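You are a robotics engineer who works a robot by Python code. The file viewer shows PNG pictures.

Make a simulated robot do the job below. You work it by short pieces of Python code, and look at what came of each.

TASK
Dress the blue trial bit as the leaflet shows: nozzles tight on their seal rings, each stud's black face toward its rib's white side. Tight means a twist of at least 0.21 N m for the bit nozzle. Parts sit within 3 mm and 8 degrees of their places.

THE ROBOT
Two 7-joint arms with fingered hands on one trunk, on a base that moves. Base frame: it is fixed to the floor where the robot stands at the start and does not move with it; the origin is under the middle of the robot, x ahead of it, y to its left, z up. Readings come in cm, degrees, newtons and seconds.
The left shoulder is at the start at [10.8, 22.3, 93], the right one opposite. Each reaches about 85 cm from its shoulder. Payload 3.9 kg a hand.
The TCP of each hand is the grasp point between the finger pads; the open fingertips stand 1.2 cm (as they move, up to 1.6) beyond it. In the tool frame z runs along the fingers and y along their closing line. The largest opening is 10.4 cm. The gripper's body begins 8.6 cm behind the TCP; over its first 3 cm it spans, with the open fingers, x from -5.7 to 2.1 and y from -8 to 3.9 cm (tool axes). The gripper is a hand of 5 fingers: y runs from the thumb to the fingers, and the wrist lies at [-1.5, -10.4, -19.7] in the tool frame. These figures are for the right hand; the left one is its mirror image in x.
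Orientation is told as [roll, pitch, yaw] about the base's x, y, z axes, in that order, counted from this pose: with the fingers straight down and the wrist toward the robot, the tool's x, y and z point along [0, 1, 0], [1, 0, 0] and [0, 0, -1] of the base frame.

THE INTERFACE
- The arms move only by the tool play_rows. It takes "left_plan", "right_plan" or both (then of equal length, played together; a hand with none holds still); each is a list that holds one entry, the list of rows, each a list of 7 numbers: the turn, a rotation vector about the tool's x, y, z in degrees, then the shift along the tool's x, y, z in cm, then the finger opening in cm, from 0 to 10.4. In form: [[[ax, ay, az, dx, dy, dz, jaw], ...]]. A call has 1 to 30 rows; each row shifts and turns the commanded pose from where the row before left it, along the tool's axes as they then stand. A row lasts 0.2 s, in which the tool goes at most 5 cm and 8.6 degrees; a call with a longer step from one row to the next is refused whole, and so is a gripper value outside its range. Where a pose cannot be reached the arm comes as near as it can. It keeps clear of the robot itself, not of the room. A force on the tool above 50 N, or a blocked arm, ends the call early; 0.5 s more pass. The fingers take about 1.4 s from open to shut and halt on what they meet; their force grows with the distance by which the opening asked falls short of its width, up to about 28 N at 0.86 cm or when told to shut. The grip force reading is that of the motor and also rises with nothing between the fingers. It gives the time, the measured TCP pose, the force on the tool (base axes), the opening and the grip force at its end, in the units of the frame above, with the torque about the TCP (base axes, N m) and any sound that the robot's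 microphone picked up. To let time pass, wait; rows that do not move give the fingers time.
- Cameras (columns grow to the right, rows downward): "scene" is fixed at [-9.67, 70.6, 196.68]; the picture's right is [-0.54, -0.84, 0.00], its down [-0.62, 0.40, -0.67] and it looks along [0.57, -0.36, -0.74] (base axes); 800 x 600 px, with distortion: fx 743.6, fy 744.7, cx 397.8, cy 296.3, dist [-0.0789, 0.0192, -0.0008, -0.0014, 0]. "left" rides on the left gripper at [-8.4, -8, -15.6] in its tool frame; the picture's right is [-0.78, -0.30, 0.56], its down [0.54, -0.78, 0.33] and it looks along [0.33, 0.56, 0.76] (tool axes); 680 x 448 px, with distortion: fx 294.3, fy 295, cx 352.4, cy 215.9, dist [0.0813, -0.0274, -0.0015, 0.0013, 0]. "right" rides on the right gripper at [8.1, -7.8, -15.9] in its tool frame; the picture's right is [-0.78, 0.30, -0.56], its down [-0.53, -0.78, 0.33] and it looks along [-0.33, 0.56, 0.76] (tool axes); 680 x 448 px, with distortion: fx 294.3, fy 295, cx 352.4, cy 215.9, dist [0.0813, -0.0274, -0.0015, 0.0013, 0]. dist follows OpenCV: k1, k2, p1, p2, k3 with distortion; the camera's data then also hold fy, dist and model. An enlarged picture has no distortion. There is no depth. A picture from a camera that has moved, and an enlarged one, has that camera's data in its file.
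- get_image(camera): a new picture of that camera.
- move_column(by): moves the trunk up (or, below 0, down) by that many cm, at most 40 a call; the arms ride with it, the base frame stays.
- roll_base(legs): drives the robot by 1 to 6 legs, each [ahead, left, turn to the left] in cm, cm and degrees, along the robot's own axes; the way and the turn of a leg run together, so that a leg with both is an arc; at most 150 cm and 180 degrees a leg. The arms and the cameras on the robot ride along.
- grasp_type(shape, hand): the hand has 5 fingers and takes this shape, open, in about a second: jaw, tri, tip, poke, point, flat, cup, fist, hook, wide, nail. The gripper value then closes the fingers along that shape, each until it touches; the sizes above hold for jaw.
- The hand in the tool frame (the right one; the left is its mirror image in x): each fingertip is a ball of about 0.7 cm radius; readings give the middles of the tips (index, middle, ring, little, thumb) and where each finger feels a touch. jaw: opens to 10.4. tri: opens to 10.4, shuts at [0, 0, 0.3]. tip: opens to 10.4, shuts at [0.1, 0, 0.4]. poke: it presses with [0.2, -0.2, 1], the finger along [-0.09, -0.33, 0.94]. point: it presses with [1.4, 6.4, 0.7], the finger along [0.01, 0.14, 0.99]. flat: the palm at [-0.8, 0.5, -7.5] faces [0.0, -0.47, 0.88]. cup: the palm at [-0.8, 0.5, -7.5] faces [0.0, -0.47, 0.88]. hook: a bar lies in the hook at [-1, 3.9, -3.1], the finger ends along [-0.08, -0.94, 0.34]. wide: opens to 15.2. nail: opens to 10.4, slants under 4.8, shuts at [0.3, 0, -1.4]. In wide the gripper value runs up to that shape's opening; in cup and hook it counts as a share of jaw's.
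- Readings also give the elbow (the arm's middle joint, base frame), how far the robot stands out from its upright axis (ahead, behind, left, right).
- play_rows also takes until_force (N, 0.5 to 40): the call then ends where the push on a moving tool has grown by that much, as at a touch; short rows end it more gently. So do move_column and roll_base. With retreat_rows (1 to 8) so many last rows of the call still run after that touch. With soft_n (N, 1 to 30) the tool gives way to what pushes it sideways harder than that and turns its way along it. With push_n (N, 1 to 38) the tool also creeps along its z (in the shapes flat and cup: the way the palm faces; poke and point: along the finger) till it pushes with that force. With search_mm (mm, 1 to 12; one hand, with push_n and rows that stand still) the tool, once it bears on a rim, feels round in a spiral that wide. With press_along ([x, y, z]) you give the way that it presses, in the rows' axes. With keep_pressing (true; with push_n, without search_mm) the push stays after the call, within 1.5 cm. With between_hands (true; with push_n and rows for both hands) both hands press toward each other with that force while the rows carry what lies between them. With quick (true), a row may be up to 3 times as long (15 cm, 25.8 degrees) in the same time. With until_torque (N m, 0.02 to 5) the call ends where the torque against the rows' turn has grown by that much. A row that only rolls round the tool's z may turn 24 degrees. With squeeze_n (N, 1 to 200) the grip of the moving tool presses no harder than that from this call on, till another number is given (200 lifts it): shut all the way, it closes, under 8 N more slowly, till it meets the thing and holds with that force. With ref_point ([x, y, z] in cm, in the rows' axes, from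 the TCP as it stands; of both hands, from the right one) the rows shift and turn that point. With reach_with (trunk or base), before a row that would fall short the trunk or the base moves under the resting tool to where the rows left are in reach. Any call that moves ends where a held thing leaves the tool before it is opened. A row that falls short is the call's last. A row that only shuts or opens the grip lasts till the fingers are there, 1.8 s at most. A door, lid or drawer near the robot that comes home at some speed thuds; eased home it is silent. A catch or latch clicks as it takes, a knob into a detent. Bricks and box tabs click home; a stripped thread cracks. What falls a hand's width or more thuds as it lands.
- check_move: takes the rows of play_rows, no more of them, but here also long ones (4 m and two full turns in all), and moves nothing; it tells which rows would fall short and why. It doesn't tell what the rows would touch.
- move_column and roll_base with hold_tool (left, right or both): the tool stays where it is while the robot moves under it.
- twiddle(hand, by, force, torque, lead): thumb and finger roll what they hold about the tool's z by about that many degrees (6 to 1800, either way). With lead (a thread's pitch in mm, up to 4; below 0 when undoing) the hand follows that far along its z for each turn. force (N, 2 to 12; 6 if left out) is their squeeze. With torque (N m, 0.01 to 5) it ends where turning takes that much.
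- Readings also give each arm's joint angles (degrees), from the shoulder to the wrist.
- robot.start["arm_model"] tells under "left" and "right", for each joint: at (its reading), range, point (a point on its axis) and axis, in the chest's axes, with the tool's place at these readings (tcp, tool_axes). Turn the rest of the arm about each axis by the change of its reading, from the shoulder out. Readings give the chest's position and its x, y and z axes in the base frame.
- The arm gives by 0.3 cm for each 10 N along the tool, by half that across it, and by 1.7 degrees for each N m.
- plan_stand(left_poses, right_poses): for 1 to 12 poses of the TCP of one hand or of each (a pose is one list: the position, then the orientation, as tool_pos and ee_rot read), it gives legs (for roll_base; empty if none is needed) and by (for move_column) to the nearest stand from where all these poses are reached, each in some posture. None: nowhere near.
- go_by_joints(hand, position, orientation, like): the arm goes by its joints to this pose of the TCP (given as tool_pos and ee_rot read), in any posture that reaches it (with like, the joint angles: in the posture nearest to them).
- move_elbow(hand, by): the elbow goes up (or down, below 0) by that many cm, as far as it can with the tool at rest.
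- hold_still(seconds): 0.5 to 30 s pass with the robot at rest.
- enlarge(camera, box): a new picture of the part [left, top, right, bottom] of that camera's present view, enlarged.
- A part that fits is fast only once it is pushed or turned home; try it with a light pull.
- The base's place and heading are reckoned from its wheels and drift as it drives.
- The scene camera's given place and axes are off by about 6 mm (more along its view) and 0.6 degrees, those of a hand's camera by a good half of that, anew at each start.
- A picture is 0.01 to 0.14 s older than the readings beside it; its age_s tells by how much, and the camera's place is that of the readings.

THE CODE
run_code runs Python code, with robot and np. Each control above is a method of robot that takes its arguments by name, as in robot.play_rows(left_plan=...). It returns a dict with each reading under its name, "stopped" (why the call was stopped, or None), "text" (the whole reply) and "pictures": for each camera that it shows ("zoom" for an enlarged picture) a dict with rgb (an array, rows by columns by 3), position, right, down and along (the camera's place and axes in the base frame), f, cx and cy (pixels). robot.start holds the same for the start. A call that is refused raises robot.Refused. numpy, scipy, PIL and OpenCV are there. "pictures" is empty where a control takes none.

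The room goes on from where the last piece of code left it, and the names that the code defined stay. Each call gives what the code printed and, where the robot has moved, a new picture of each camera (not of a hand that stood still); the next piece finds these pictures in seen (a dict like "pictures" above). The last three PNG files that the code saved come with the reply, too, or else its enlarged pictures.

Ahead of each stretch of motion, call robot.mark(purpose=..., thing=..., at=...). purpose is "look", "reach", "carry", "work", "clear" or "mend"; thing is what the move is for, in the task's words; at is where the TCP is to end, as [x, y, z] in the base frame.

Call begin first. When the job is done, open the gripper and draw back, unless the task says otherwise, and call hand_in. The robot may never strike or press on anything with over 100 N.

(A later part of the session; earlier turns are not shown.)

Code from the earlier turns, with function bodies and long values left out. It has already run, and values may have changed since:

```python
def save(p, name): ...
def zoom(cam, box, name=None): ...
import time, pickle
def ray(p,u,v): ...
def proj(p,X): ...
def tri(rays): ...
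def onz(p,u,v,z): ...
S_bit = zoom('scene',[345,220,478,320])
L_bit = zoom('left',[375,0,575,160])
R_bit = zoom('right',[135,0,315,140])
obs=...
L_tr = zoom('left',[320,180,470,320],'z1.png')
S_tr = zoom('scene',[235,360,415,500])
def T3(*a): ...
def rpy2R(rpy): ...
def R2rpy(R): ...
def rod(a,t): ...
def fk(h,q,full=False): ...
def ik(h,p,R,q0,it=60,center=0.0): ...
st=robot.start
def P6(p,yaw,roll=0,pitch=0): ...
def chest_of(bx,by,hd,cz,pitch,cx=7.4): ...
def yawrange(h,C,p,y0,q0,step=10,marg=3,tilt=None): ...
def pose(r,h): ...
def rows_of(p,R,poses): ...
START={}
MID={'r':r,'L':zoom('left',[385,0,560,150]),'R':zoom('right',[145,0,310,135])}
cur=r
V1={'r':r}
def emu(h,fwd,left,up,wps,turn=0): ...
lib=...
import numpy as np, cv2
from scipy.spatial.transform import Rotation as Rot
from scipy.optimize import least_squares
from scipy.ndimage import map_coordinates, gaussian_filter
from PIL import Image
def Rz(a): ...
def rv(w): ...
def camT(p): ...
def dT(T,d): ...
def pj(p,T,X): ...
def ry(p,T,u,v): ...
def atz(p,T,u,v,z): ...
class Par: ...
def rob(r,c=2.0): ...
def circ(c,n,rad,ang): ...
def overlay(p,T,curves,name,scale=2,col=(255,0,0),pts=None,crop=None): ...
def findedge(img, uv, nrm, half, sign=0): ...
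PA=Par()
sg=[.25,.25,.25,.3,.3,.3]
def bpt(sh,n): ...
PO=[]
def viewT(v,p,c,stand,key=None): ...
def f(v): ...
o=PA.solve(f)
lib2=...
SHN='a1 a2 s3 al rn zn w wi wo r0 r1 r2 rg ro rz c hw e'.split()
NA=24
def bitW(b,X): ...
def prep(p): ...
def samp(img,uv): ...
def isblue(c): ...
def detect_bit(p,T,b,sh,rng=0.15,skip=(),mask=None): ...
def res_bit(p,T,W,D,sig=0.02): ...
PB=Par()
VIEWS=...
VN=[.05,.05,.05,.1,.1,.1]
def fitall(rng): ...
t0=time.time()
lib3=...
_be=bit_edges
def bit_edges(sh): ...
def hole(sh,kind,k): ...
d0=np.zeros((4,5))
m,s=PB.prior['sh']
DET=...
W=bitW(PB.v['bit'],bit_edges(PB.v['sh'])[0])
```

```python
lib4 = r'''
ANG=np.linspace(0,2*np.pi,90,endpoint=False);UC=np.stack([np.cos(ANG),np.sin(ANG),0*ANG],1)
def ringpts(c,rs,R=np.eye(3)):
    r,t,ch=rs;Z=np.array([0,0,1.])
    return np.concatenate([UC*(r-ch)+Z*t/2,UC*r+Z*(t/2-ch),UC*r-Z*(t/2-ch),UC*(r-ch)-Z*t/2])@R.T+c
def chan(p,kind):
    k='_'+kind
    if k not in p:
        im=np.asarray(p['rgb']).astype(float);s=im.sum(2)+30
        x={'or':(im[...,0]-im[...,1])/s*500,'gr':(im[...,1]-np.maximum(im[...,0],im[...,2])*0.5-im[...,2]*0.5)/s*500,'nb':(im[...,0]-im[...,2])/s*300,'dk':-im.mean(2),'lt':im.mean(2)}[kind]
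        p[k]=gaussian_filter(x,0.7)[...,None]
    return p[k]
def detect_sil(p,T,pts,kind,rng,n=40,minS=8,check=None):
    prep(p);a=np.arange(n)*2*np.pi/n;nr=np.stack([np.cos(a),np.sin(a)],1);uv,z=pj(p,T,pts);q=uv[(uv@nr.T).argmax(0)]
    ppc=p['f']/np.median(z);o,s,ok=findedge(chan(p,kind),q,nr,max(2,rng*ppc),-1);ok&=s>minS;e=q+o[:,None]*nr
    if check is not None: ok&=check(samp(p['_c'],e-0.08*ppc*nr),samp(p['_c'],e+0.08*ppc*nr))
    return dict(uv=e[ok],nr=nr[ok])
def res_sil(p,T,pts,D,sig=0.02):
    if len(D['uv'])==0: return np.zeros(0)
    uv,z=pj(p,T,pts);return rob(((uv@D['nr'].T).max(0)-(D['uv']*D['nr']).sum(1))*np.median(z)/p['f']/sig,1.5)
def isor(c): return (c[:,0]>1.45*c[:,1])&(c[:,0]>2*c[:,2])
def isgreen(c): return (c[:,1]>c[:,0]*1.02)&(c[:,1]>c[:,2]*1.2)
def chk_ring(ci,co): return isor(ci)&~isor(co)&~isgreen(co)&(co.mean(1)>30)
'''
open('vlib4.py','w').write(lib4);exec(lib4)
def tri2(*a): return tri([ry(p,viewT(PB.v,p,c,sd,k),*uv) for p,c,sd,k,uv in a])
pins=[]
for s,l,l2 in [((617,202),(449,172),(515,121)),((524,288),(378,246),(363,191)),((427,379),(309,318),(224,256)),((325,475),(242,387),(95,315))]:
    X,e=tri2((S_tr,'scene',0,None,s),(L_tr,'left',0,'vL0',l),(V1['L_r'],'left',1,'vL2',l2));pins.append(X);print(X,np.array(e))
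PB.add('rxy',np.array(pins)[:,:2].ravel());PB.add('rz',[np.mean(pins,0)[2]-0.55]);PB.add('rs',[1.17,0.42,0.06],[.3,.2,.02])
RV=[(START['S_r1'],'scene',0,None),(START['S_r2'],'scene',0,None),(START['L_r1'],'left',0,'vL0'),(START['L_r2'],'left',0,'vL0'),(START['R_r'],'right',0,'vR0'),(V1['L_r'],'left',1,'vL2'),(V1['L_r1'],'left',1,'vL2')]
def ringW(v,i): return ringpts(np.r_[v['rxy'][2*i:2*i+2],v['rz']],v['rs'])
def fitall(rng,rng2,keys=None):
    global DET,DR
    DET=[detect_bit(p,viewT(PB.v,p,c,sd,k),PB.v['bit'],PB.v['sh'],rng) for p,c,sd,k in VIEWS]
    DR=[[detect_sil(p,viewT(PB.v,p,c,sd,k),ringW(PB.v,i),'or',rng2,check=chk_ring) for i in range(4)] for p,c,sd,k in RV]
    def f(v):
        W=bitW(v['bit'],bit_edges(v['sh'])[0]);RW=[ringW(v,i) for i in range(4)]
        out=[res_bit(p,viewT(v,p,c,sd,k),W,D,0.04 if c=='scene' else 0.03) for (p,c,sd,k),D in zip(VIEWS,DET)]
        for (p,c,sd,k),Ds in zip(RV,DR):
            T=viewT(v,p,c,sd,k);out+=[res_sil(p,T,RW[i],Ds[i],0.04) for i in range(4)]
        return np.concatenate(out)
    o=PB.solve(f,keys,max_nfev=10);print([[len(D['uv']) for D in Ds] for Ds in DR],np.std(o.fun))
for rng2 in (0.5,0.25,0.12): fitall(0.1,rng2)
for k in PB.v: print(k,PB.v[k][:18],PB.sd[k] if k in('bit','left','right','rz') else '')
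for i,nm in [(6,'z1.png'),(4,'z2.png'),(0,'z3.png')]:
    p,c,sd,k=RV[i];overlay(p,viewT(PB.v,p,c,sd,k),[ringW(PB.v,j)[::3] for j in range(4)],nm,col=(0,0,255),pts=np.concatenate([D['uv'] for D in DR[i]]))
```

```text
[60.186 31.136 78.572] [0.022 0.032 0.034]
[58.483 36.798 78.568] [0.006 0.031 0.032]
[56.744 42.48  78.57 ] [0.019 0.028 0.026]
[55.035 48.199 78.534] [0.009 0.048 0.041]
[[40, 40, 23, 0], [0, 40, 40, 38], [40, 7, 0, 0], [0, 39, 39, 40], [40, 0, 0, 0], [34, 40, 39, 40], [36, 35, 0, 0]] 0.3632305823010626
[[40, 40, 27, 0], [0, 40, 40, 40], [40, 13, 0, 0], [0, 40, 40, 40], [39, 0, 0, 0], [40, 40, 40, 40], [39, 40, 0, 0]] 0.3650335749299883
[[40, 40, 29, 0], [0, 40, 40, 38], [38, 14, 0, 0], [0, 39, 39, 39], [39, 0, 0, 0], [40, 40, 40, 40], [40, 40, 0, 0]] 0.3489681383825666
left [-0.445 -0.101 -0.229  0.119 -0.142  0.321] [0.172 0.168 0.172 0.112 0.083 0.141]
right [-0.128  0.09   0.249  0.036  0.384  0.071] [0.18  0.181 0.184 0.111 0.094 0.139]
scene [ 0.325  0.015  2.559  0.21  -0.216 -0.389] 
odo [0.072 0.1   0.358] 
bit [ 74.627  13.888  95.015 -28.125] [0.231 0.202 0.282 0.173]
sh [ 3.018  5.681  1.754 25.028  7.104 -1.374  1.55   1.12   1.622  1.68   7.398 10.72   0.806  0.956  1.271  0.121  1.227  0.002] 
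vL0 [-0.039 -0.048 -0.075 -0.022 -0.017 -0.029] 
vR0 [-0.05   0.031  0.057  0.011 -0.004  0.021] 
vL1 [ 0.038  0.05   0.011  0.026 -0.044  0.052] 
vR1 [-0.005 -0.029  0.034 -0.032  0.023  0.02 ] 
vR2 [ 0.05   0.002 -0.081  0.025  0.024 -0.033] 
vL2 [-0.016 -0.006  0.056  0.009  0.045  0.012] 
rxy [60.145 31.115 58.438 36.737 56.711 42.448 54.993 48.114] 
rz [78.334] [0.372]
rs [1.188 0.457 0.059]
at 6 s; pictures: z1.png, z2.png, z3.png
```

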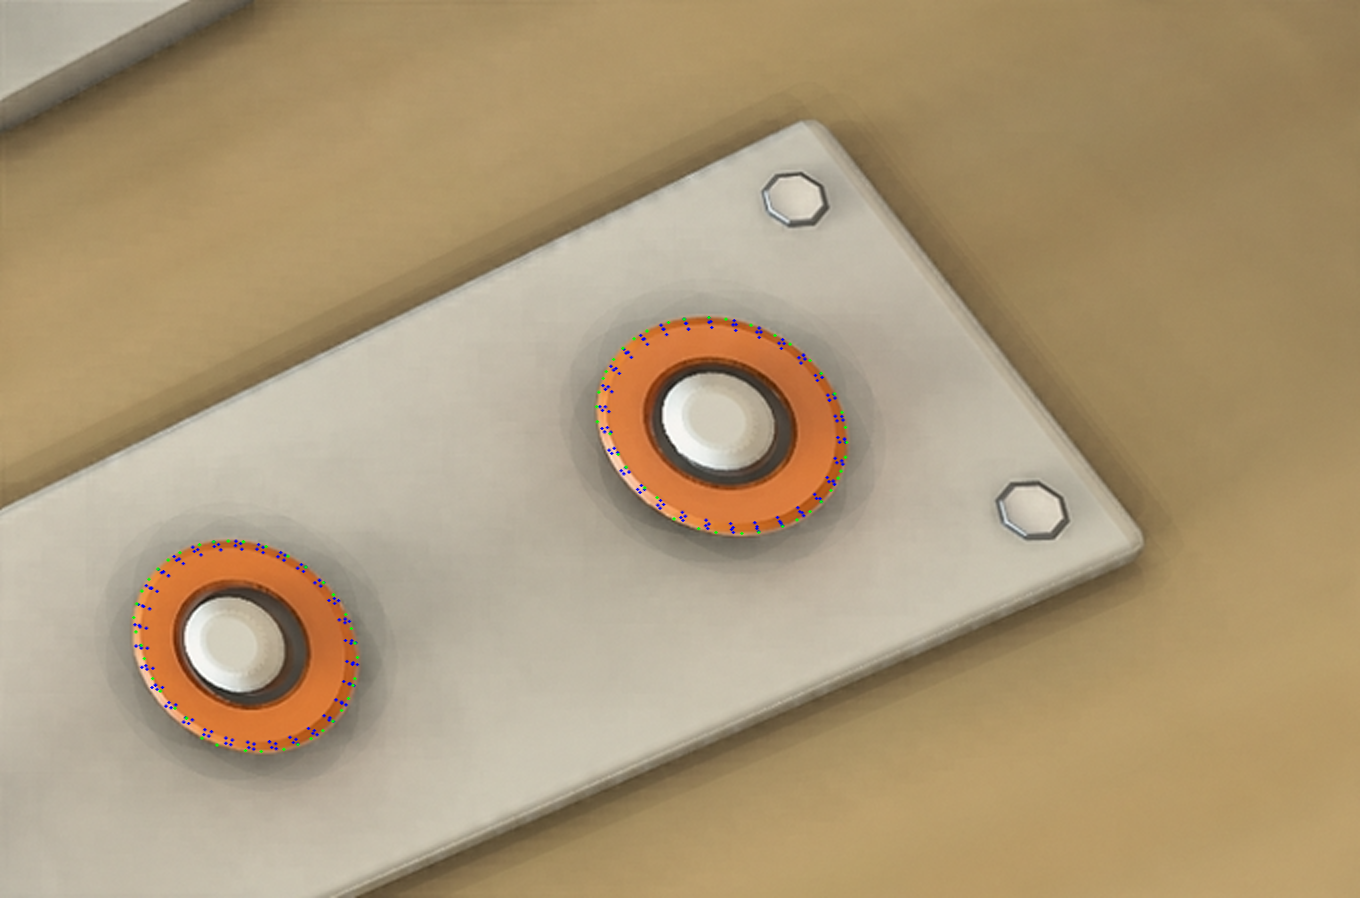

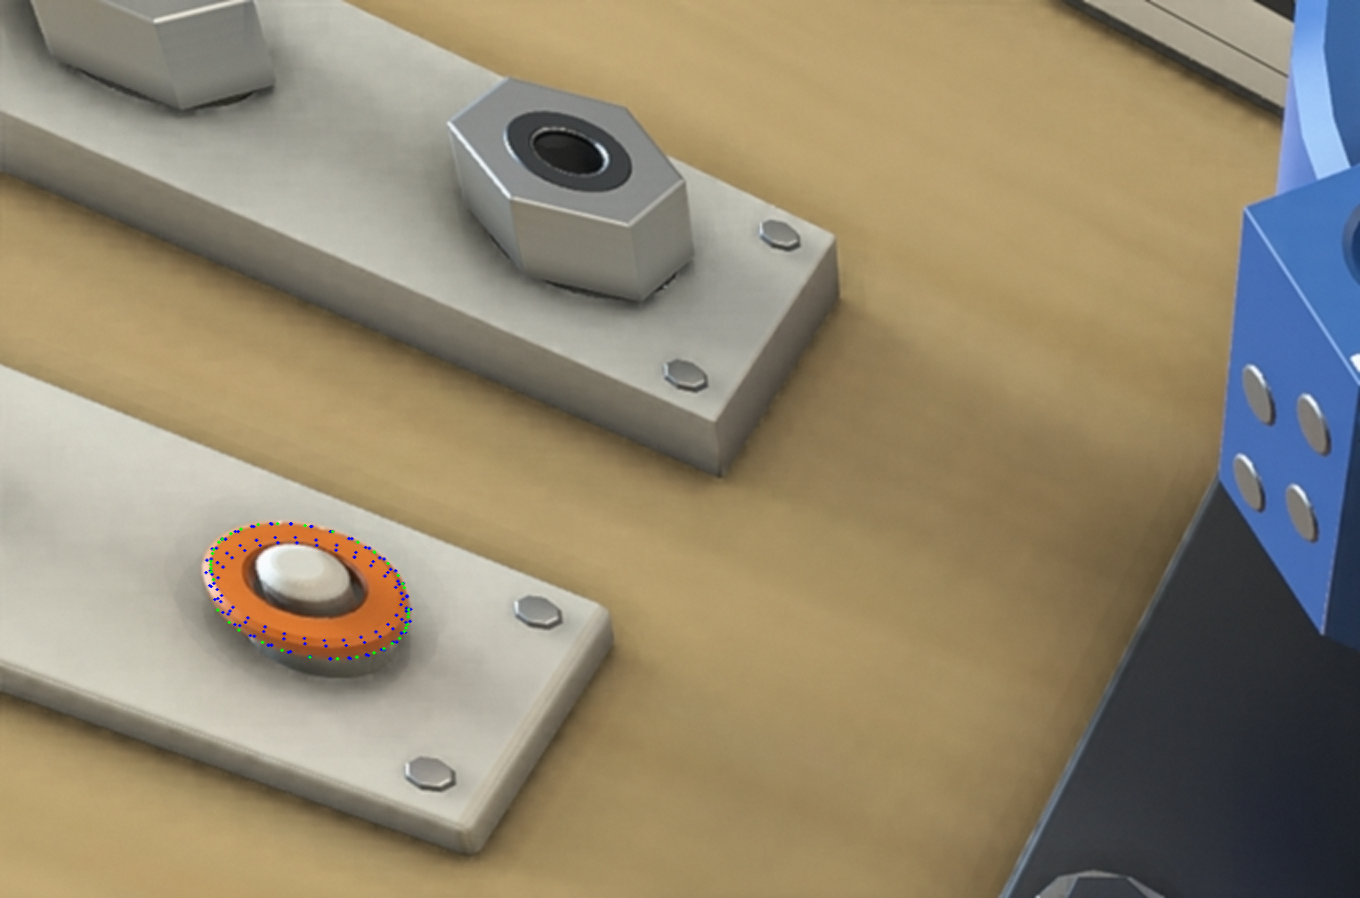

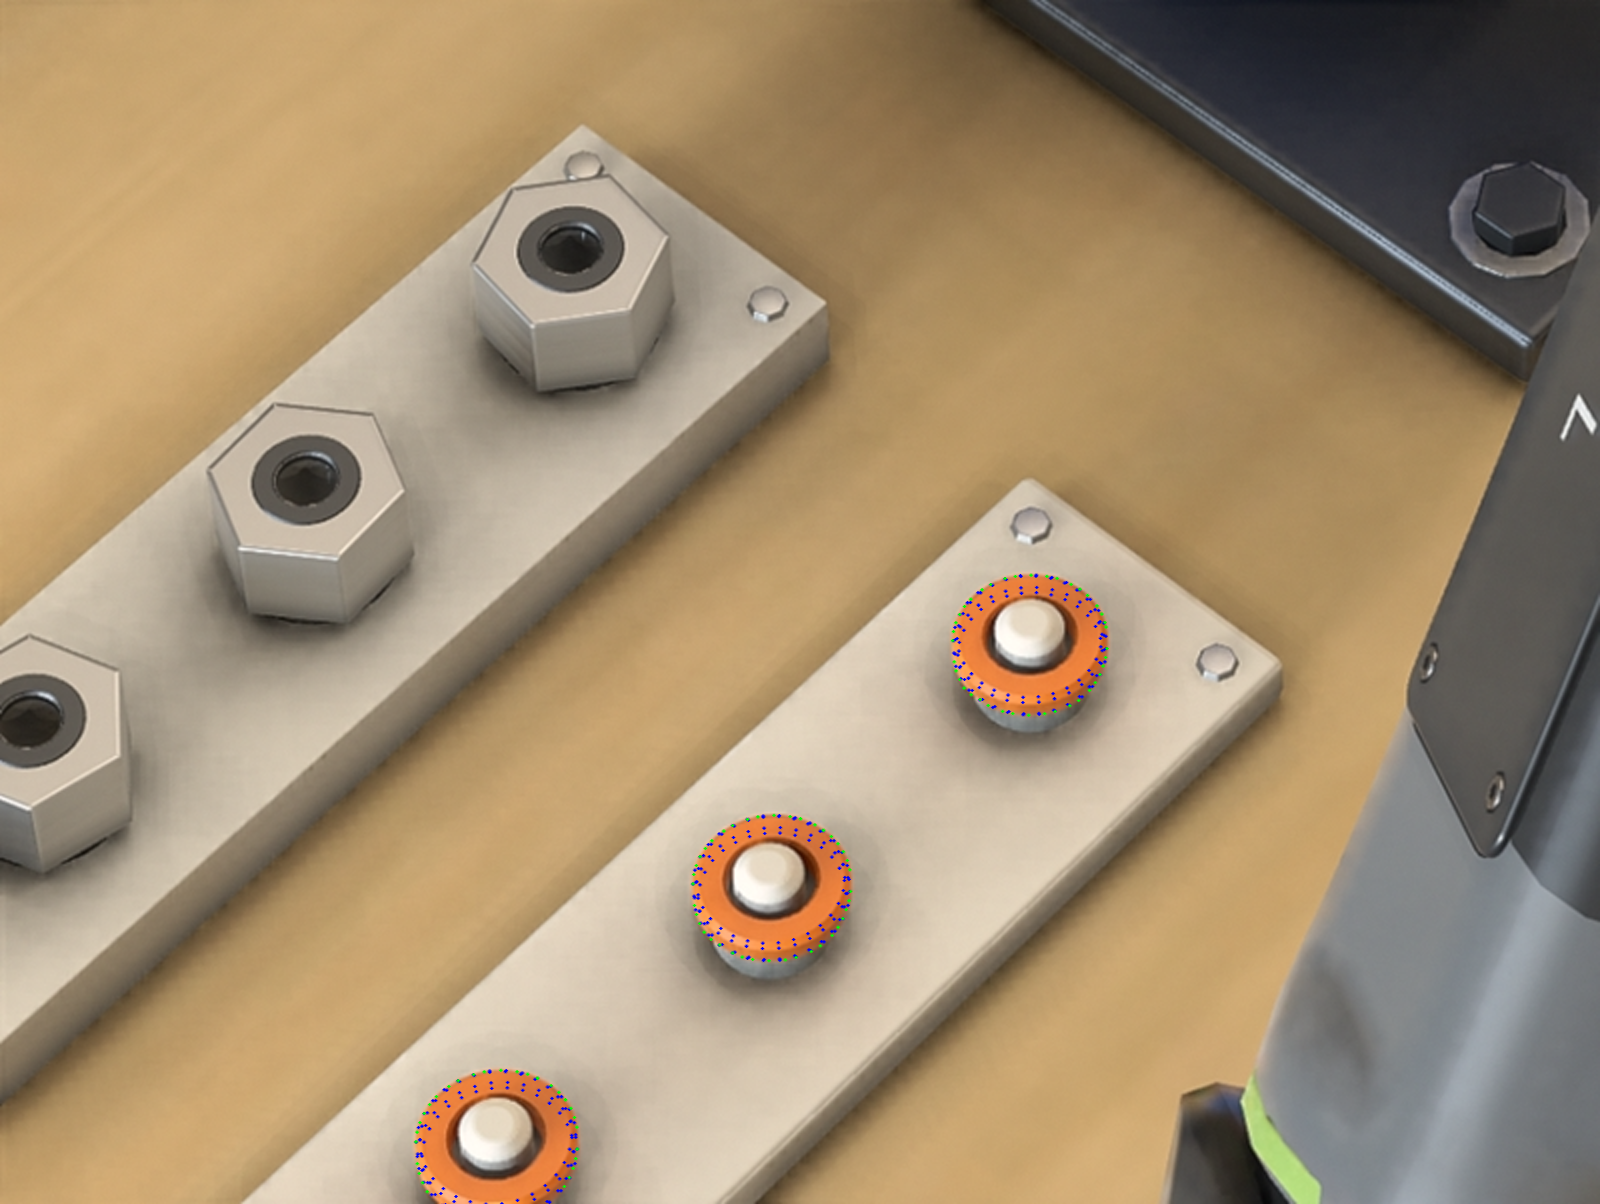

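```python
S1=lambda uv:(START['S_r1'],'scene',0,None,np.array(uv)/2); R1_=lambda uv:(START['R_r'],'right',0,'vR0',np.array(uv)/2); L1_=lambda uv:(START['L_r1'],'left',0,'vL0',uv)
print('ring tray corner top',tri2(S1((1281,664)),R1_((468,827)),L1_((505,322))))
print('ring tray corner bottom',tri2(S1((1281,688)),R1_((470,853)),L1_((507,333))))
print('noz tray corner top',tri2(S1((826,302)),R1_((716,420)),L1_((286,132))))
print('noz tray corner bottom',tri2(S1((829,355)),R1_((719,475)),L1_((299,147))))
print('noz top centre',tri2(S1((571,248)),R1_((568,151)),L1_((148,128))))
print('noz corner',tri2(S1((668,237)),R1_((631,224)),L1_((190,116))),tri2(S1((633,311)),R1_((513,198)),L1_((177,158))))
print('noz corner bottom',tri2(S1((676,297)),R1_((641,301)),L1_((213,137))))
lib5 = r'''
from scipy.spatial.transform import Slerp
def Ry_(yaw,pitch=0,roll=0): return rpy2R([roll,pitch,yaw])
def dense(p0,R0_,j0,wps,blend=4.0):
    # polyline with rounded corners; orientation and opening run evenly between waypoints
    P=[np.array(p0,float)]+[np.array(w[0],float) for w in wps];Rs=[R0_]+[w[1] for w in wps];J=[j0]+[w[2] for w in wps]
    n=len(P)-1;u=np.linspace(0,n,n*200+1);P=np.array(P)
    pos=np.stack([np.interp(u,np.arange(n+1),P[:,c]) for c in range(3)],1)
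    for i in range(1,n):
        l0=np.linalg.norm(P[i]-P[i-1]);l1=np.linalg.norm(P[i+1]-P[i])
        if min(l0,l1)<1e-3: continue
        b=wps[i-1][3] if len(wps[i-1])>3 else blend
        f0=min(0.5,b/l0);f1=min(0.5,b/l1);m=(u>i-f0)&(u<i+f1);s=((u[m]-(i-f0))/(f0+f1+1e-9))[:,None]
        A=P[i]+(P[i-1]-P[i])*f0;B=P[i]+(P[i+1]-P[i])*f1;pos[m]=(1-s)**2*A+2*s*(1-s)*P[i]+s*s*B
    rot=Slerp(np.arange(n+1),Rot.from_matrix(np.array(Rs)))(u);jaw=np.interp(u,np.arange(n+1),J)
    return pos,rot,jaw
def plan(p0,R0_,j0,wps,v=4.0,w=7.5,n=None,blend=4.0,ease=True):
    pos,rot,jaw=dense(p0,R0_,j0,wps,blend)
    c=np.maximum(np.maximum(np.linalg.norm(np.diff(pos,axis=0),axis=1)/v,np.degrees((rot[:-1].inv()*rot[1:]).magnitude())/w),np.abs(np.diff(jaw))/2.5)+1e-9
    s=np.r_[0,np.cumsum(c)];L=s[-1]
    N=n or max(1,int(np.ceil(L+(1.6 if ease and L>0.6 else 0))))
    vel=np.ones(N)
    if ease and N>=3:
        vel[0]=vel[-1]=0.4
        if N>=5: vel[1]=vel[-2]=0.8
    t=np.cumsum(vel)/vel.sum()*L;idx=np.clip(np.searchsorted(s,t-1e-9),0,len(s)-1);idx[-1]=len(s)-1
    M=rot.as_matrix();return [(pos[i],M[i],float(np.clip(jaw[i],0,10.4))) for i in idx]
JAW={'left':10.4,'right':10.4};LOG=[]
def brief(r,hs=('left','right')):
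    s=f"t={r['clock']} stopped={r['stopped']}"
    for h in hs: s+=f"\n {h} pos {r[h+'_tool_pos']} rot {r[h+'_ee_rot']} F {r[h+'_force']} T {r[h+'_ft_torque']} open {r[h+'_opening']} grip {r[h+'_grip_force']} q {r[h+'_joint angles']}"
    std=('clock','left_','right_','trunk travel','robot x','stands out','chest')
    ex=[l for l in r['text'].split('\n') if not l.startswith(std) or 'touch' in l or 'mean' in l]
    print(s+''.join('\n  >> '+l for l in ex))
def play(poses,start=None,quiet=False,**kw):
    # poses: {hand:[(p,R,jaw),...]}, from the measured pose or from start[hand]
    global cur
    pl={h+'_plan':[rows_of(*((start or {}).get(h) or pose(cur,h)),ps)] for h,ps in poses.items()}
    r=robot.play_rows(**pl,**kw);cur=r;LOG.append(r['text'])
    for h,ps in poses.items(): JAW[h]=ps[-1][2]
    if not quiet: brief(r,tuple(poses))
    return r
def chk(poses,start=None):
    pl={h+'_plan':[rows_of(*((start or {}).get(h) or pose(cur,h)),ps)] for h,ps in poses.items()}
    return robot.check_move(**pl)['text'].split('\n')[0]
def rel(h,rows,quiet=False,**kw):
    global cur
    r=robot.play_rows(**{h+'_plan':[[[float(x) for x in row] for row in rows]]},**kw);cur=r;JAW[h]=rows[-1][6];LOG.append(r['text'])
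    if not quiet: brief(r,(h,))
    return r
'''
open('vlib5.py','w').write(lib5);exec(lib5)
# right hand's waiting place: over the stud tray, camera toward the bit
CAMT={}
for h in ('left','right'):
    p,R=pose(st,h);Rc,tc=camT(st['pictures'][h]);CAMT[h]=(R.T@Rc,R.T@(tc-p));print(h,CAMT[h][1])
def campose(h,p,R): return R@CAMT[h][0],np.array(p)+R@CAMT[h][1]
pr=dict(f=294.3,cx=352.4,cy=215.9)
HN=[bitW(PB.v['bit'],hole(PB.v['sh'],'n',k)[0]) for k in range(4)];print(np.array(HN))
for p,yaw,pit in [((80,-10,102),55,0),((80,-10,104),55,-20),((82,-8,104),60,-25),((80,-9,104),50,-25)]:
    R=Rz(yaw)@Ry_(0,pit);T=campose('right',p,R);print(p,yaw,pit,T[1],pj(pr,T,np.array(HN))[0].round().tolist(),chk({'right':plan(*pose(cur,'right'),10.4,[(p,R,10.4)])}))
```

```text
ring tray corner top (array([58.393, 27.535, 77.185]), [np.float64(0.03252495752432467), np.float64(0.07396609571152496), np.float64(0.08881840545945226)])
ring tray corner bottom (array([58.326, 27.606, 76.546]), [np.float64(0.04237598701830042), np.float64(0.04949696468179883), np.float64(0.08636096458257551)])
noz tray corner top (array([67.779, 30.354, 77.862]), [np.float64(0.031414644954183585), np.float64(0.06531239179851187), np.float64(0.09586441551572276)])
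noz tray corner bottom (array([67.764, 30.398, 76.461]), [np.float64(0.02042270828855896), np.float64(0.021368967517318812), np.float64(0.03775258398983217)])
noz top centre (array([69.539, 33.965, 79.902]), [np.float64(0.019482838571787134), np.float64(0.014907115258982747), np.float64(0.03434975908804148)])
noz corner (array([69.  , 32.52, 79.86]), [np.float64(0.03302494740574401), np.float64(0.0389174499300051), np.float64(0.0062527170454452835)]) (array([67.983, 33.661, 79.848]), [np.float64(0.049095716958563435), np.float64(0.08828884281443164), np.float64(0.12471837599838563)])
noz corner bottom (array([68.935, 32.485, 78.164]), [np.float64(0.045719431062033154), np.float64(0.0227927384037224), np.float64(0.05397506680785383)])
left [ -8.326  -7.932 -15.496]
right [  8.193  -7.716 -15.71 ]
[[81.415 15.948 93.641]
 [72.557 20.687 93.641]
 [67.815 11.829 93.641]
 [76.675  7.086 93.641]]
(80, -10, 102) 55 0 [ 68.863 -11.621 117.71 ] [[273.0, 54.0], [179.0, -14.0], [117.0, 41.0], [237.0, 113.0]] right hand would fall short: row 8 (row 8: joint 7 at its end (1 is at the shoulder); short by 0.6 cm and 2.0 degrees; another posture of the arm reaches the last pose; with reach_with the robot looks for a place from which the rows are in reach)
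(80, -10, 104) 55 -20 [ 66.048 -15.641 116.124] [[231.0, 125.0], [144.0, 72.0], [84.0, 109.0], [201.0, 170.0]] right hand would fall short: row 8 (row 8: joint 7 at its end (1 is at the shoulder); short by 0.8 cm and 2.0 degrees; another posture of the arm reaches the last pose; with reach_with the robot looks for a place from which the rows are in reach)
(82, -8, 104) 60 -25 [ 68.088 -15.709 114.977] [[225.0, 150.0], [141.0, 96.0], [70.0, 126.0], [188.0, 192.0]] right hand would fall short: row 8, 9 (row 8: joint 7 at its end (1 is at the shoulder); short by 1.2 cm and 3.0 degrees; another posture of the arm reaches the last pose; with reach_with the robot looks for a place from which the rows are in reach)
(80, -9, 104) 50 -25 [ 64.961 -14.176 114.977] [[205.0, 139.0], [105.0, 86.0], [42.0, 130.0], [179.0, 189.0]] every row is in reach
at 6 s; pictures: scene
```

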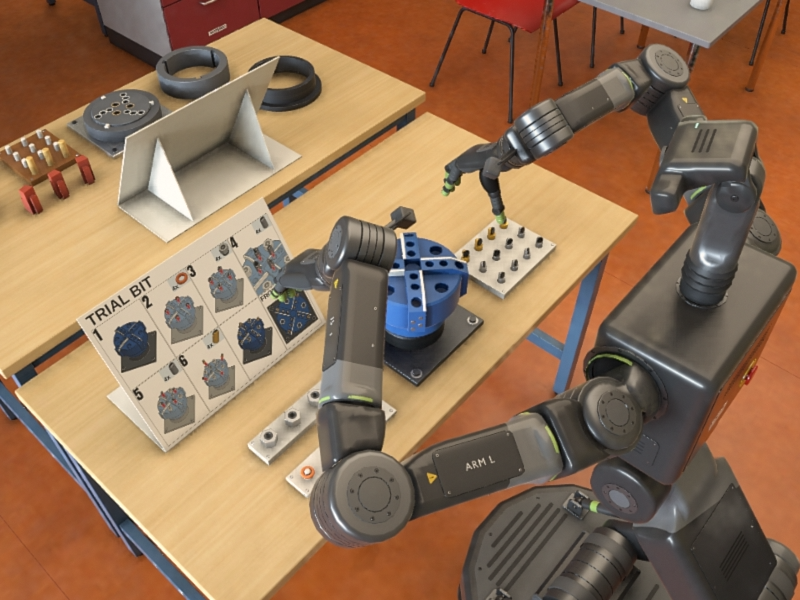

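```python
rg=np.r_[PB.v['rxy'][:2],PB.v['rz']]
robot.mark(purpose='reach',thing='first seal ring',at=[float(x) for x in rg])
cur=robot.grasp_type(shape='tip',hand='left');print(cur['left_fingertips'],cur['left_opening'])
YL=-20;RL=Ry_(YL)
pl=plan(*pose(cur,'left'),10.4,[(rg+[0,0,10],RL,5.0),(rg+[0,0,3.0],RL,3.8)],n=12)
RWAIT=((80,-10,103),Rz(48)@Ry_(0,-25),10.4)
prr=plan(*pose(cur,'right'),10.4,[RWAIT],n=12)
print(chk({'left':pl,'right':prr}))
r=play({'left':pl,'right':prr});print(pl[-1][0],r['left_fingertips'])
```

```text
[[-0.18, 5.78, 0.16], [0.92, -0.45, -4.5], [2.49, -0.66, -5.44], [3.66, -0.86, -5.78], [0.0, -5.91, 0.16]] 9.82
every row is in reach
t=10.7 stopped=None
 left pos [60.04, 30.96, 81.4] rot [0.1, 0.3, -20.1] F [0.6, 0.9, 0.0] T [0.04, -0.01, 0.0] open 3.62 grip 0.1 q [84.4, 63.2, -108.7, 117.3, 51.8, -36.0, 35.4]
 right pos [79.98, -9.96, 102.95] rot [0.1, -24.8, 48.1] F [0.4, -0.6, 1.2] T [-0.02, 0.02, 0.01] open 10.35 grip 0.0 q [95.3, 76.3, -91.4, 118.6, -107.7, 30.4, -158.6]
  >> left joints allow a turn about the tool's z of: [10.0, -140.0]
  >> right joints allow a turn about the tool's z of: [340.0, 0.0]
[60.145 31.115 81.334] [[-0.14, 2.53, 0.32], [0.95, -0.44, -4.75], [2.55, -0.68, -5.57], [3.55, -0.79, -6.22], [0.03, -2.64, 0.33]]
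at 11 s; pictures: scene, right, left
```

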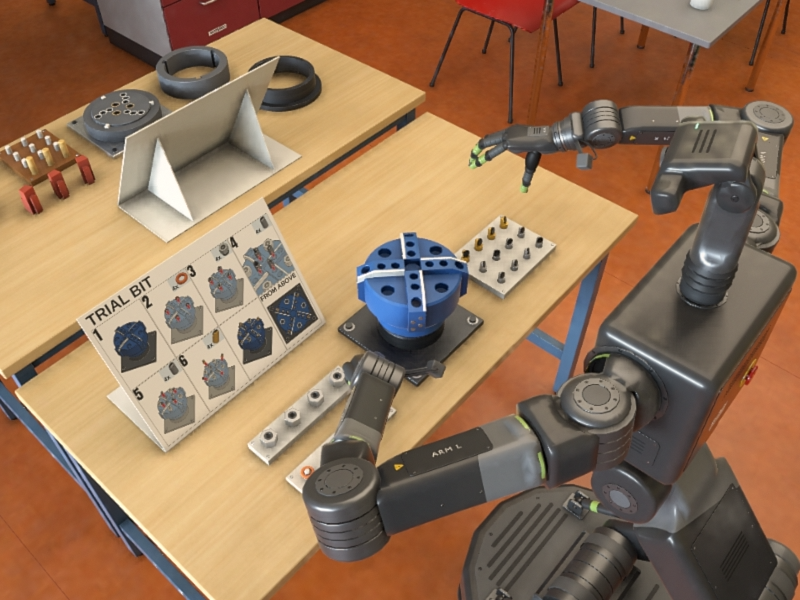

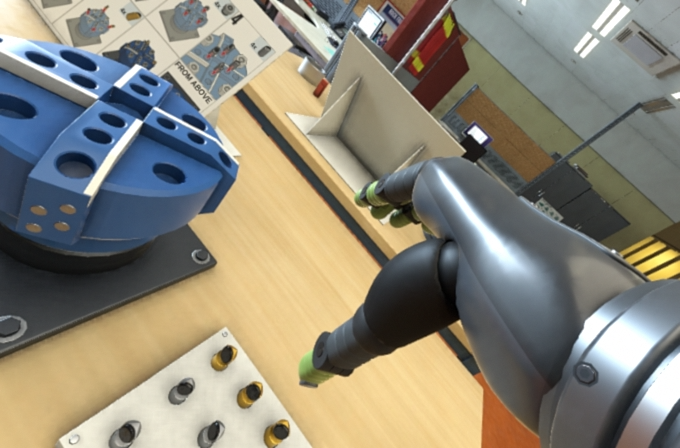

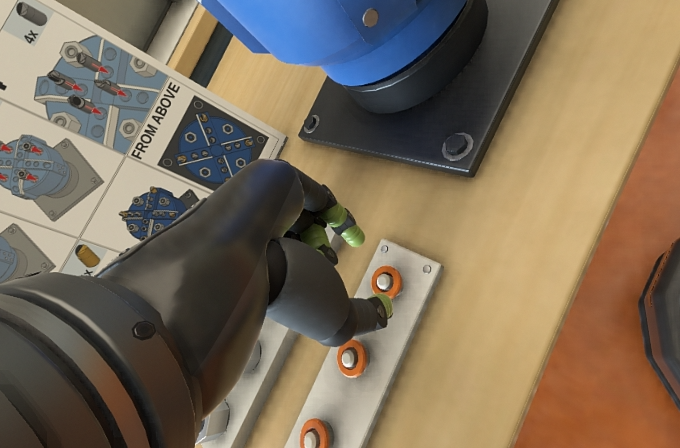

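```python
V2={'r':cur}
V2['L_f']=zoom('left',[315,205,445,330]);V2['L_r2']=zoom('left',[285,330,415,447]);V2['R_bit']=zoom('right',[0,35,245,235]);V2['S_bit']=zoom('scene',[345,225,478,325]);V2['R_st']=zoom('right',[55,320,300,447])
V2['L_pl']=zoom('left',[290,90,490,200]);V2['S_pl']=zoom('scene',[335,300,490,400]);V2['R_pl']=zoom('right',[0,220,230,360])
def toolT(r,h,key=None,v=None):
    # tool pose that goes with a picture's camera data
    return pose(r,h)
def tipballs(r,h,idx=(0,4),rad=0.7):
    p,R=pose(r,h);return [p+R@np.array(r[h+'_fingertips'][i]) for i in idx]
def sphere_sil(c,cam,rad=0.7):
    n=c-cam;n=n/np.linalg.norm(n);return circ(c,n,rad,ANG)
PB.add('vL3',np.zeros(6),VN);PB.add('vR3',np.zeros(6),VN)
p=V2['L_f'];T=viewT(PB.v,p,'left',1,'vL3')
overlay(p,T,[ringW(PB.v,0)[::3]]+[sphere_sil(c,T[1]) for c in tipballs(cur,'left')],'z1.png',col=(0,0,255))
p=V2['R_bit'];T=viewT(PB.v,p,'right',1,'vR3');overlay(p,T,[bitW(PB.v['bit'],bit_edges(PB.v['sh'])[0])],'z2.png')
for h,p in (('left',V2['L_f']),('right',V2['R_bit'])):
    pp,R=pose(cur,h);Rc,tc=camT(p);print(h,R.T@(tc-pp),Rot.from_matrix(CAMT[h][0].T@R.T@Rc).as_rotvec(degrees=True))
for h,p in (('left',V1['L_r']),('right',V1['R_bit'])):
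    pp,R=pose(V1['r'],h);Rc,tc=camT(p);print(h,R.T@(tc-pp),Rot.from_matrix(CAMT[h][0].T@R.T@Rc).as_rotvec(degrees=True))
for h,p in (('left',MID['L']),('right',MID['R'])):
    pp,R=pose(MID['r'],h);Rc,tc=camT(p);print(h,R.T@(tc-pp),Rot.from_matrix(CAMT[h][0].T@R.T@Rc).as_rotvec(degrees=True))
```

```text
left [ -8.377  -7.857 -15.624] [-0.277 -0.133 -0.097]
right [  8.039  -7.887 -15.748] [0.124 0.026 0.131]
left [ -8.495  -7.924 -15.672] [-0.188 -0.27   0.103]
right [  8.2    -7.686 -15.571] [ 0.035 -0.096  0.014]
left [ -8.376  -7.819 -15.603] [-0.064  0.071 -0.091]
right [  8.026  -7.913 -15.69 ] [ 0.135 -0.092  0.059]
at 11 s; pictures: z1.png, z2.png
```

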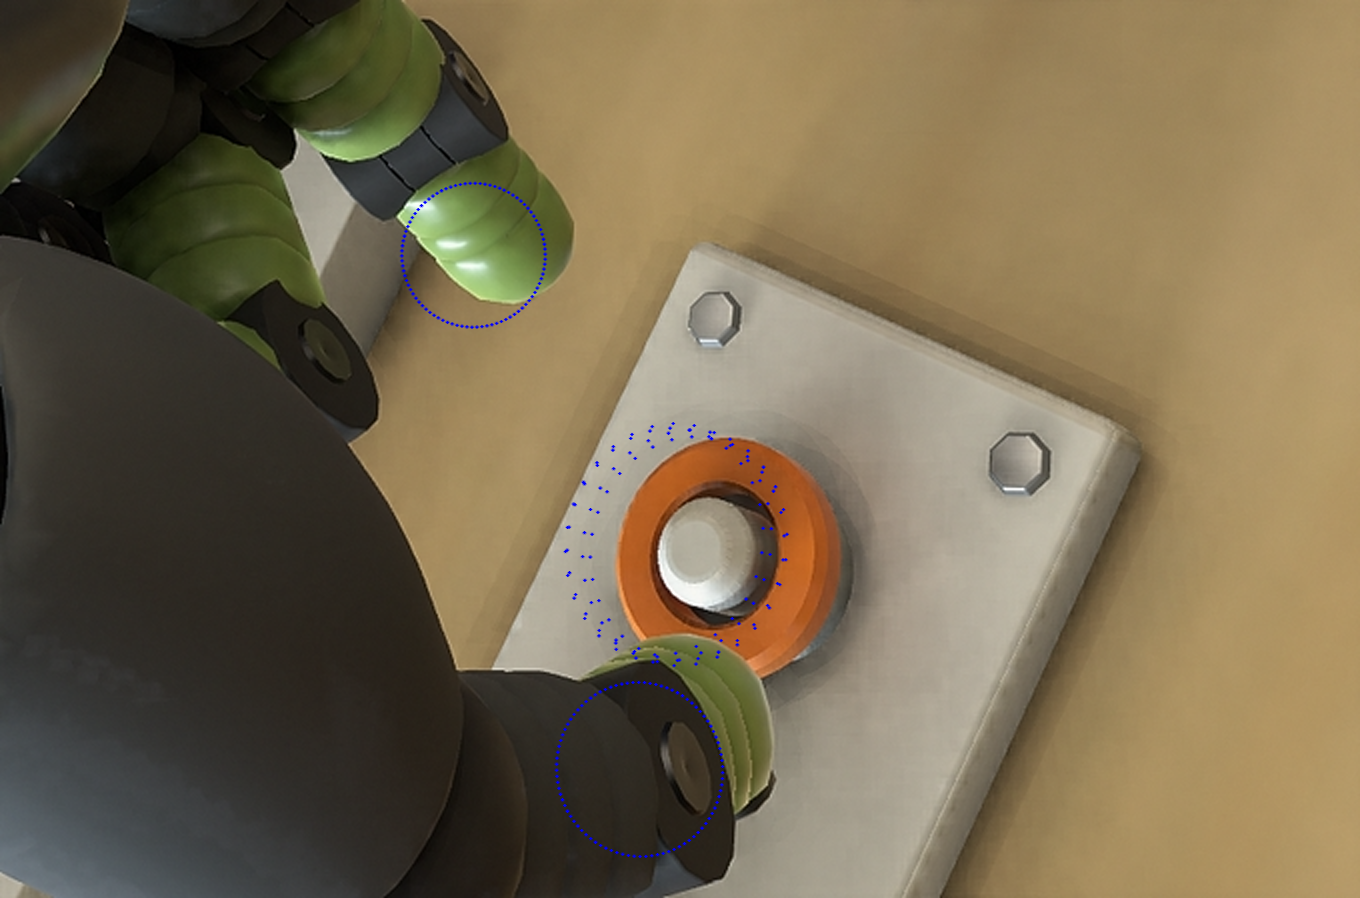

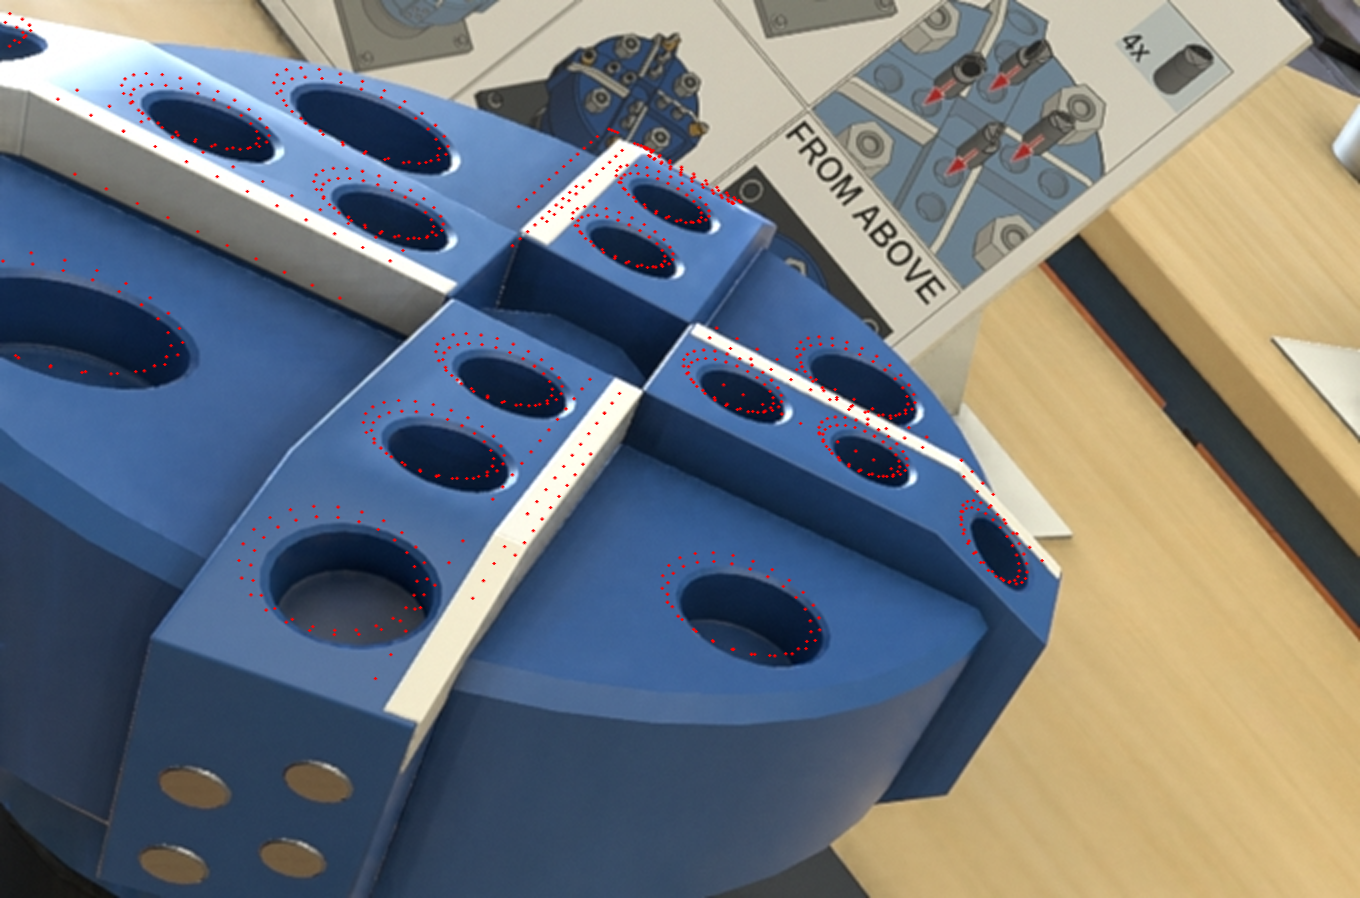

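```python
# landmarks: centres of small screw heads (picture, camera, stand, view, pixel)
LM={'s1':[(START['S_r1'],'scene',0,None,(515.5,261.5)),(START['R_r'],'right',0,'vR0',(268.5,305)),(START['L_r1'],'left',0,'vL0',(377,244)),(V1['L_r1'],'left',1,'vL2',(397.5,99)),(V2['L_f'],'left',1,'vL3',(355,159))],
    's2':[(START['S_r1'],'scene',0,None,(608.5,330)),(START['R_r'],'right',0,'vR0',(214.5,386)),(START['L_r1'],'left',0,'vL0',(465,322)),(V1['L_r1'],'left',1,'vL2',(516,254.5)),(V2['L_f'],'left',1,'vL3',(508,231))]}
for k,o in LM.items(): PB.add('lm_'+k,tri2(*o[:4])[0])
def init_view(p,c,key,X,uv):
    def f(v): return ((pj(p,viewT(v,p,c,1,key),X)[0]-uv)/1.0).ravel()
    PB.solve(f,[key])
init_view(V2['L_f'],'left','vL3',np.array([PB.v['lm_s1'],PB.v['lm_s2']]),np.array([(355,159),(508,231)]))
HB=lambda kind,k: bitW(PB.v['bit'],hole(PB.v['sh'],kind,k)[0])
init_view(V2['R_bit'],'right','vR3',np.array([HB(3,3),HB('n',3),HB(1,3),HB(2,2),HB(2,1),HB(2,0)]),np.array([(350,584),(752,617),(512,383),(210,125),(671,204),(872,458)])/2)
VIEWS+=[(V2['R_bit'],'right',1,'vR3'),(V2['S_bit'],'scene',1,None)]
RV+=[(V2['L_f'],'left',1,'vL3'),(V2['L_r2'],'left',1,'vL3')]
EXTRA=[]
def fitall(rng,rng2,keys=None):
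    global DET,DR
    DET=[detect_bit(p,viewT(PB.v,p,c,sd,k),PB.v['bit'],PB.v['sh'],rng) for p,c,sd,k in VIEWS]
    DR=[[detect_sil(p,viewT(PB.v,p,c,sd,k),ringW(PB.v,i),'or',rng2,check=chk_ring) for i in range(4)] for p,c,sd,k in RV]
    def f(v):
        W=bitW(v['bit'],bit_edges(v['sh'])[0]);RW=[ringW(v,i) for i in range(4)]
        out=[res_bit(p,viewT(v,p,c,sd,k),W,D,0.05 if c=='scene' else 0.04) for (p,c,sd,k),D in zip(VIEWS,DET)]
        for (p,c,sd,k),Ds in zip(RV,DR):
            T=viewT(v,p,c,sd,k);out+=[res_sil(p,T,RW[i],Ds[i],0.04) for i in range(4)]
        for nm,o in LM.items():
            for p,c,sd,k,uv in o:
                q,z=pj(p,viewT(v,p,c,sd,k),v['lm_'+nm]);out.append((q[0]-uv)*z[0]/p['f']/0.03)
        for g in EXTRA: out.append(np.ravel(g(v)))
        return np.concatenate(out)
    o=PB.solve(f,keys,max_nfev=10);print([len(D['idx']) for D in DET],[sum(len(D['uv']) for D in Ds) for Ds in DR],np.std(o.fun))
def report():
    for k in PB.v: print(k,PB.v[k][:18],PB.sd.get(k,'') if k in('bit','left','right','rz') else '')
for a in (0.2,0.12,0.1): fitall(a,a)
report()
p=V2['L_f'];T=viewT(PB.v,p,'left',1,'vL3')
def tool_from_cam(h,p,key):
    Rc,tc=dT(camT(p),PB.v[key]);R=Rc@CAMT[h][0].T;return tc-R@CAMT[h][1],R
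overlay(p,T,[ringW(PB.v,0)[::3]]+[sphere_sil(c,T[1]) for c in tipballs(cur,'left')],'z1.png',col=(0,0,255))
save(V2['L_r2'],'z2.png')
```

```text
[384, 346, 449, 385, 446, 383, 123, 274, 331, 230, 373, 437] [107, 118, 53, 120, 39, 160, 80, 32, 60] 0.43506555048634327
[387, 343, 444, 395, 443, 391, 117, 272, 331, 227, 378, 441] [109, 118, 52, 117, 39, 160, 80, 33, 57] 0.3514076268008257
[383, 339, 450, 397, 447, 393, 123, 276, 329, 223, 385, 433] [109, 118, 51, 118, 37, 160, 80, 33, 55] 0.30204394050691846
left [-0.745  0.159 -0.253  0.01  -0.214  0.214] [0.097 0.11  0.125 0.09  0.073 0.101]
right [-0.202  0.096  0.124  0.132  0.31  -0.08 ] [0.137 0.086 0.117 0.088 0.08  0.094]
scene [ 0.441  0.286  0.922  0.179 -0.341 -0.529] 
odo [-0.225 -0.134  0.366] 
bit [ 74.718  14.045  94.647 -27.939] [0.076 0.092 0.141 0.119]
sh [ 3.06   5.757  1.78  25.049  7.199 -1.398  1.55   1.135  1.643  1.68   7.495 10.72   0.816  0.969  1.288  0.129  1.251 -0.004] 
vL0 [-0.027 -0.037 -0.071 -0.022 -0.008 -0.053] 
vR0 [-0.05   0.023  0.055  0.012  0.001  0.032] 
vL1 [ 0.037  0.05   0.011  0.013 -0.025  0.035] 
vR1 [ 0.    -0.028  0.032 -0.025  0.022  0.03 ] 
vR2 [ 0.049 -0.001 -0.063  0.035  0.027 -0.025] 
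vL2 [ 0.001 -0.003  0.059  0.001  0.054 -0.012] 
rxy [59.982 31.457 58.233 37.147 56.466 42.931 54.705 48.667] 
rz [77.74] [0.149]
rs [1.204 0.462 0.059] 
vL3 [-0.041 -0.004 -0.008  0.009 -0.045  0.053] 
vR3 [-0.007  0.011 -0.019 -0.008 -0.015 -0.045] 
lm_s1 [62.514 29.941 76.808] 
lm_s2 [58.697 28.767 76.802]
at 11 s; pictures: z1.png, z2.png
```

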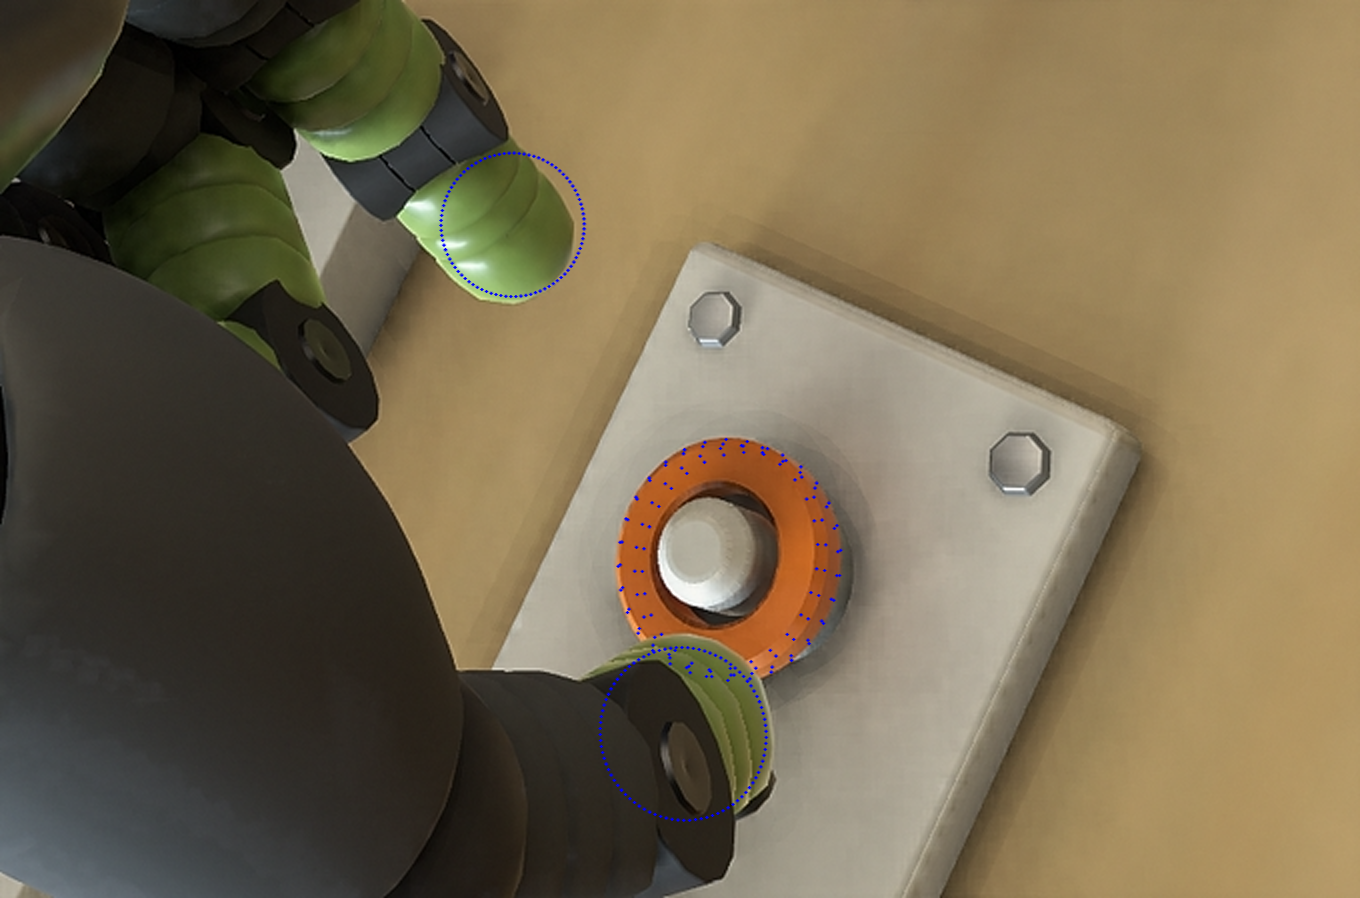

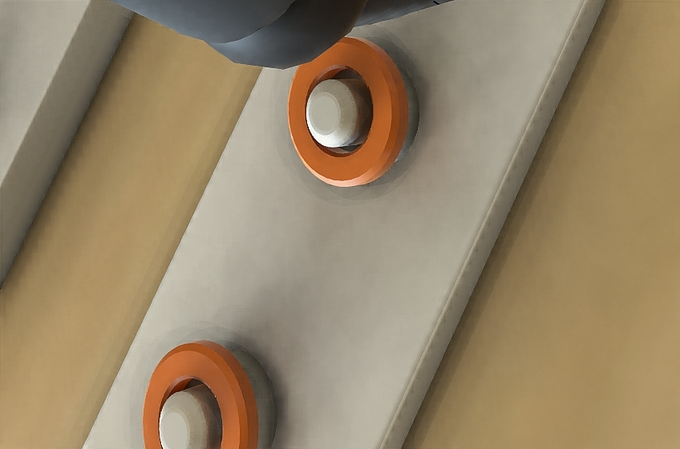

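```python
for h in ('left','right'): PB.prior[h]=(np.zeros(6),np.array([.4,.4,.4,.35,.35,.35]))
fitall(0.1,0.1);report()
CAMT['left']=(CAMT['left'][0]@rv([-.13,-.08,-.02]),np.array([-8.39,-7.9,-15.6]));CAMT['right']=(CAMT['right'][0]@rv([.07,-.04,.05]),np.array([8.11,-7.8,-15.68]))
rg=np.r_[PB.v['rxy'][:2],PB.v['rz']];GR=np.array([-0.05,-0.05,0.40])
p0,R0c=tool_from_cam('left',V2['L_f'],'vL3');print(p0,R2rpy(R0c),pose(cur,'left')[0])
p0=(p0+pose(cur,'left')[0])/2
tgt=rg-RL@GR
pl=plan(p0,RL,3.8,[(tgt+[0,0,1.5],RL,3.8),(tgt,RL,3.8)],v=1.5)
r=play({'left':pl},start={'left':(p0,RL)});print(tgt,r['left_fingertips'])
V3={'r':cur,'L_f':zoom('left',[315,205,445,330])}
PB.add('vL4',np.zeros(6),VN)
p=V3['L_f'];T=viewT(PB.v,p,'left',1,'vL4')
overlay(p,T,[ringW(PB.v,0)[::3]]+[sphere_sil(c,T[1]) for c in tipballs(cur,'left')],'z1.png',col=(0,0,255))
```

```text
[384, 340, 450, 396, 447, 391, 121, 278, 329, 225, 384, 432] [109, 118, 51, 118, 37, 160, 80, 33, 55] 0.2950439657824009
left [-0.817  0.162 -0.293  0.034 -0.193  0.249] [0.114 0.136 0.163 0.095 0.076 0.107]
right [-0.199  0.062  0.057  0.106  0.335 -0.047] [0.178 0.094 0.145 0.093 0.083 0.099]
scene [ 0.345  0.264  0.824  0.18  -0.306 -0.491] 
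odo [-0.245 -0.125  0.36 ] 
bit [ 74.706  14.057  94.702 -27.991] [0.081 0.108 0.183 0.128]
sh [ 3.061  5.759  1.78  25.056  7.201 -1.398  1.55   1.135  1.644  1.68   7.498 10.72   0.816  0.969  1.288  0.127  1.249 -0.002] 
vL0 [-0.027 -0.039 -0.067 -0.02  -0.013 -0.054] 
vR0 [-0.05   0.026  0.051  0.013 -0.01   0.033] 
vL1 [ 0.037  0.048  0.012  0.013 -0.03   0.035] 
vR1 [-0.002 -0.027  0.03  -0.024  0.013  0.031] 
vR2 [ 0.051 -0.    -0.069  0.026  0.028 -0.021] 
vL2 [ 0.006 -0.008  0.062  0.01   0.052 -0.012] 
rxy [59.981 31.487 58.236 37.18  56.474 42.968 54.717 48.707] 
rz [77.791] [0.186]
rs [1.205 0.462 0.059] 
vL3 [-0.029  0.003 -0.011 -0.001 -0.025  0.052] 
vR3 [-0.003  0.003 -0.011 -0.007 -0.004 -0.047] 
lm_s1 [62.512 29.968 76.858] 
lm_s2 [58.693 28.798 76.853] 
[60.072 31.028 81.452] [  0.191   0.365 -19.973] [60.04 30.96 81.4 ]
t=12.0 stopped=None
 left pos [60.19, 31.45, 78.32] rot [0.1, 0.2, -20.1] F [1.6, 1.2, 1.5] T [-0.02, -0.02, 0.0] open 3.62 grip 0.0 q [79.6, 61.9, -108.7, 113.6, 47.4, -32.5, 36.7]
  >> left_touch: [[-0.44, 2.67, 1.19], -, -, -, -]
  >> left joints allow a turn about the tool's z of: [10.0, -140.0]
[60.045 31.517 78.191] [[-0.14, 2.53, 0.32], [0.95, -0.44, -4.75], [2.55, -0.68, -5.57], [3.55, -0.79, -6.22], [0.03, -2.64, 0.33]]
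at 12 s; pictures: scene, left, z1.png
```

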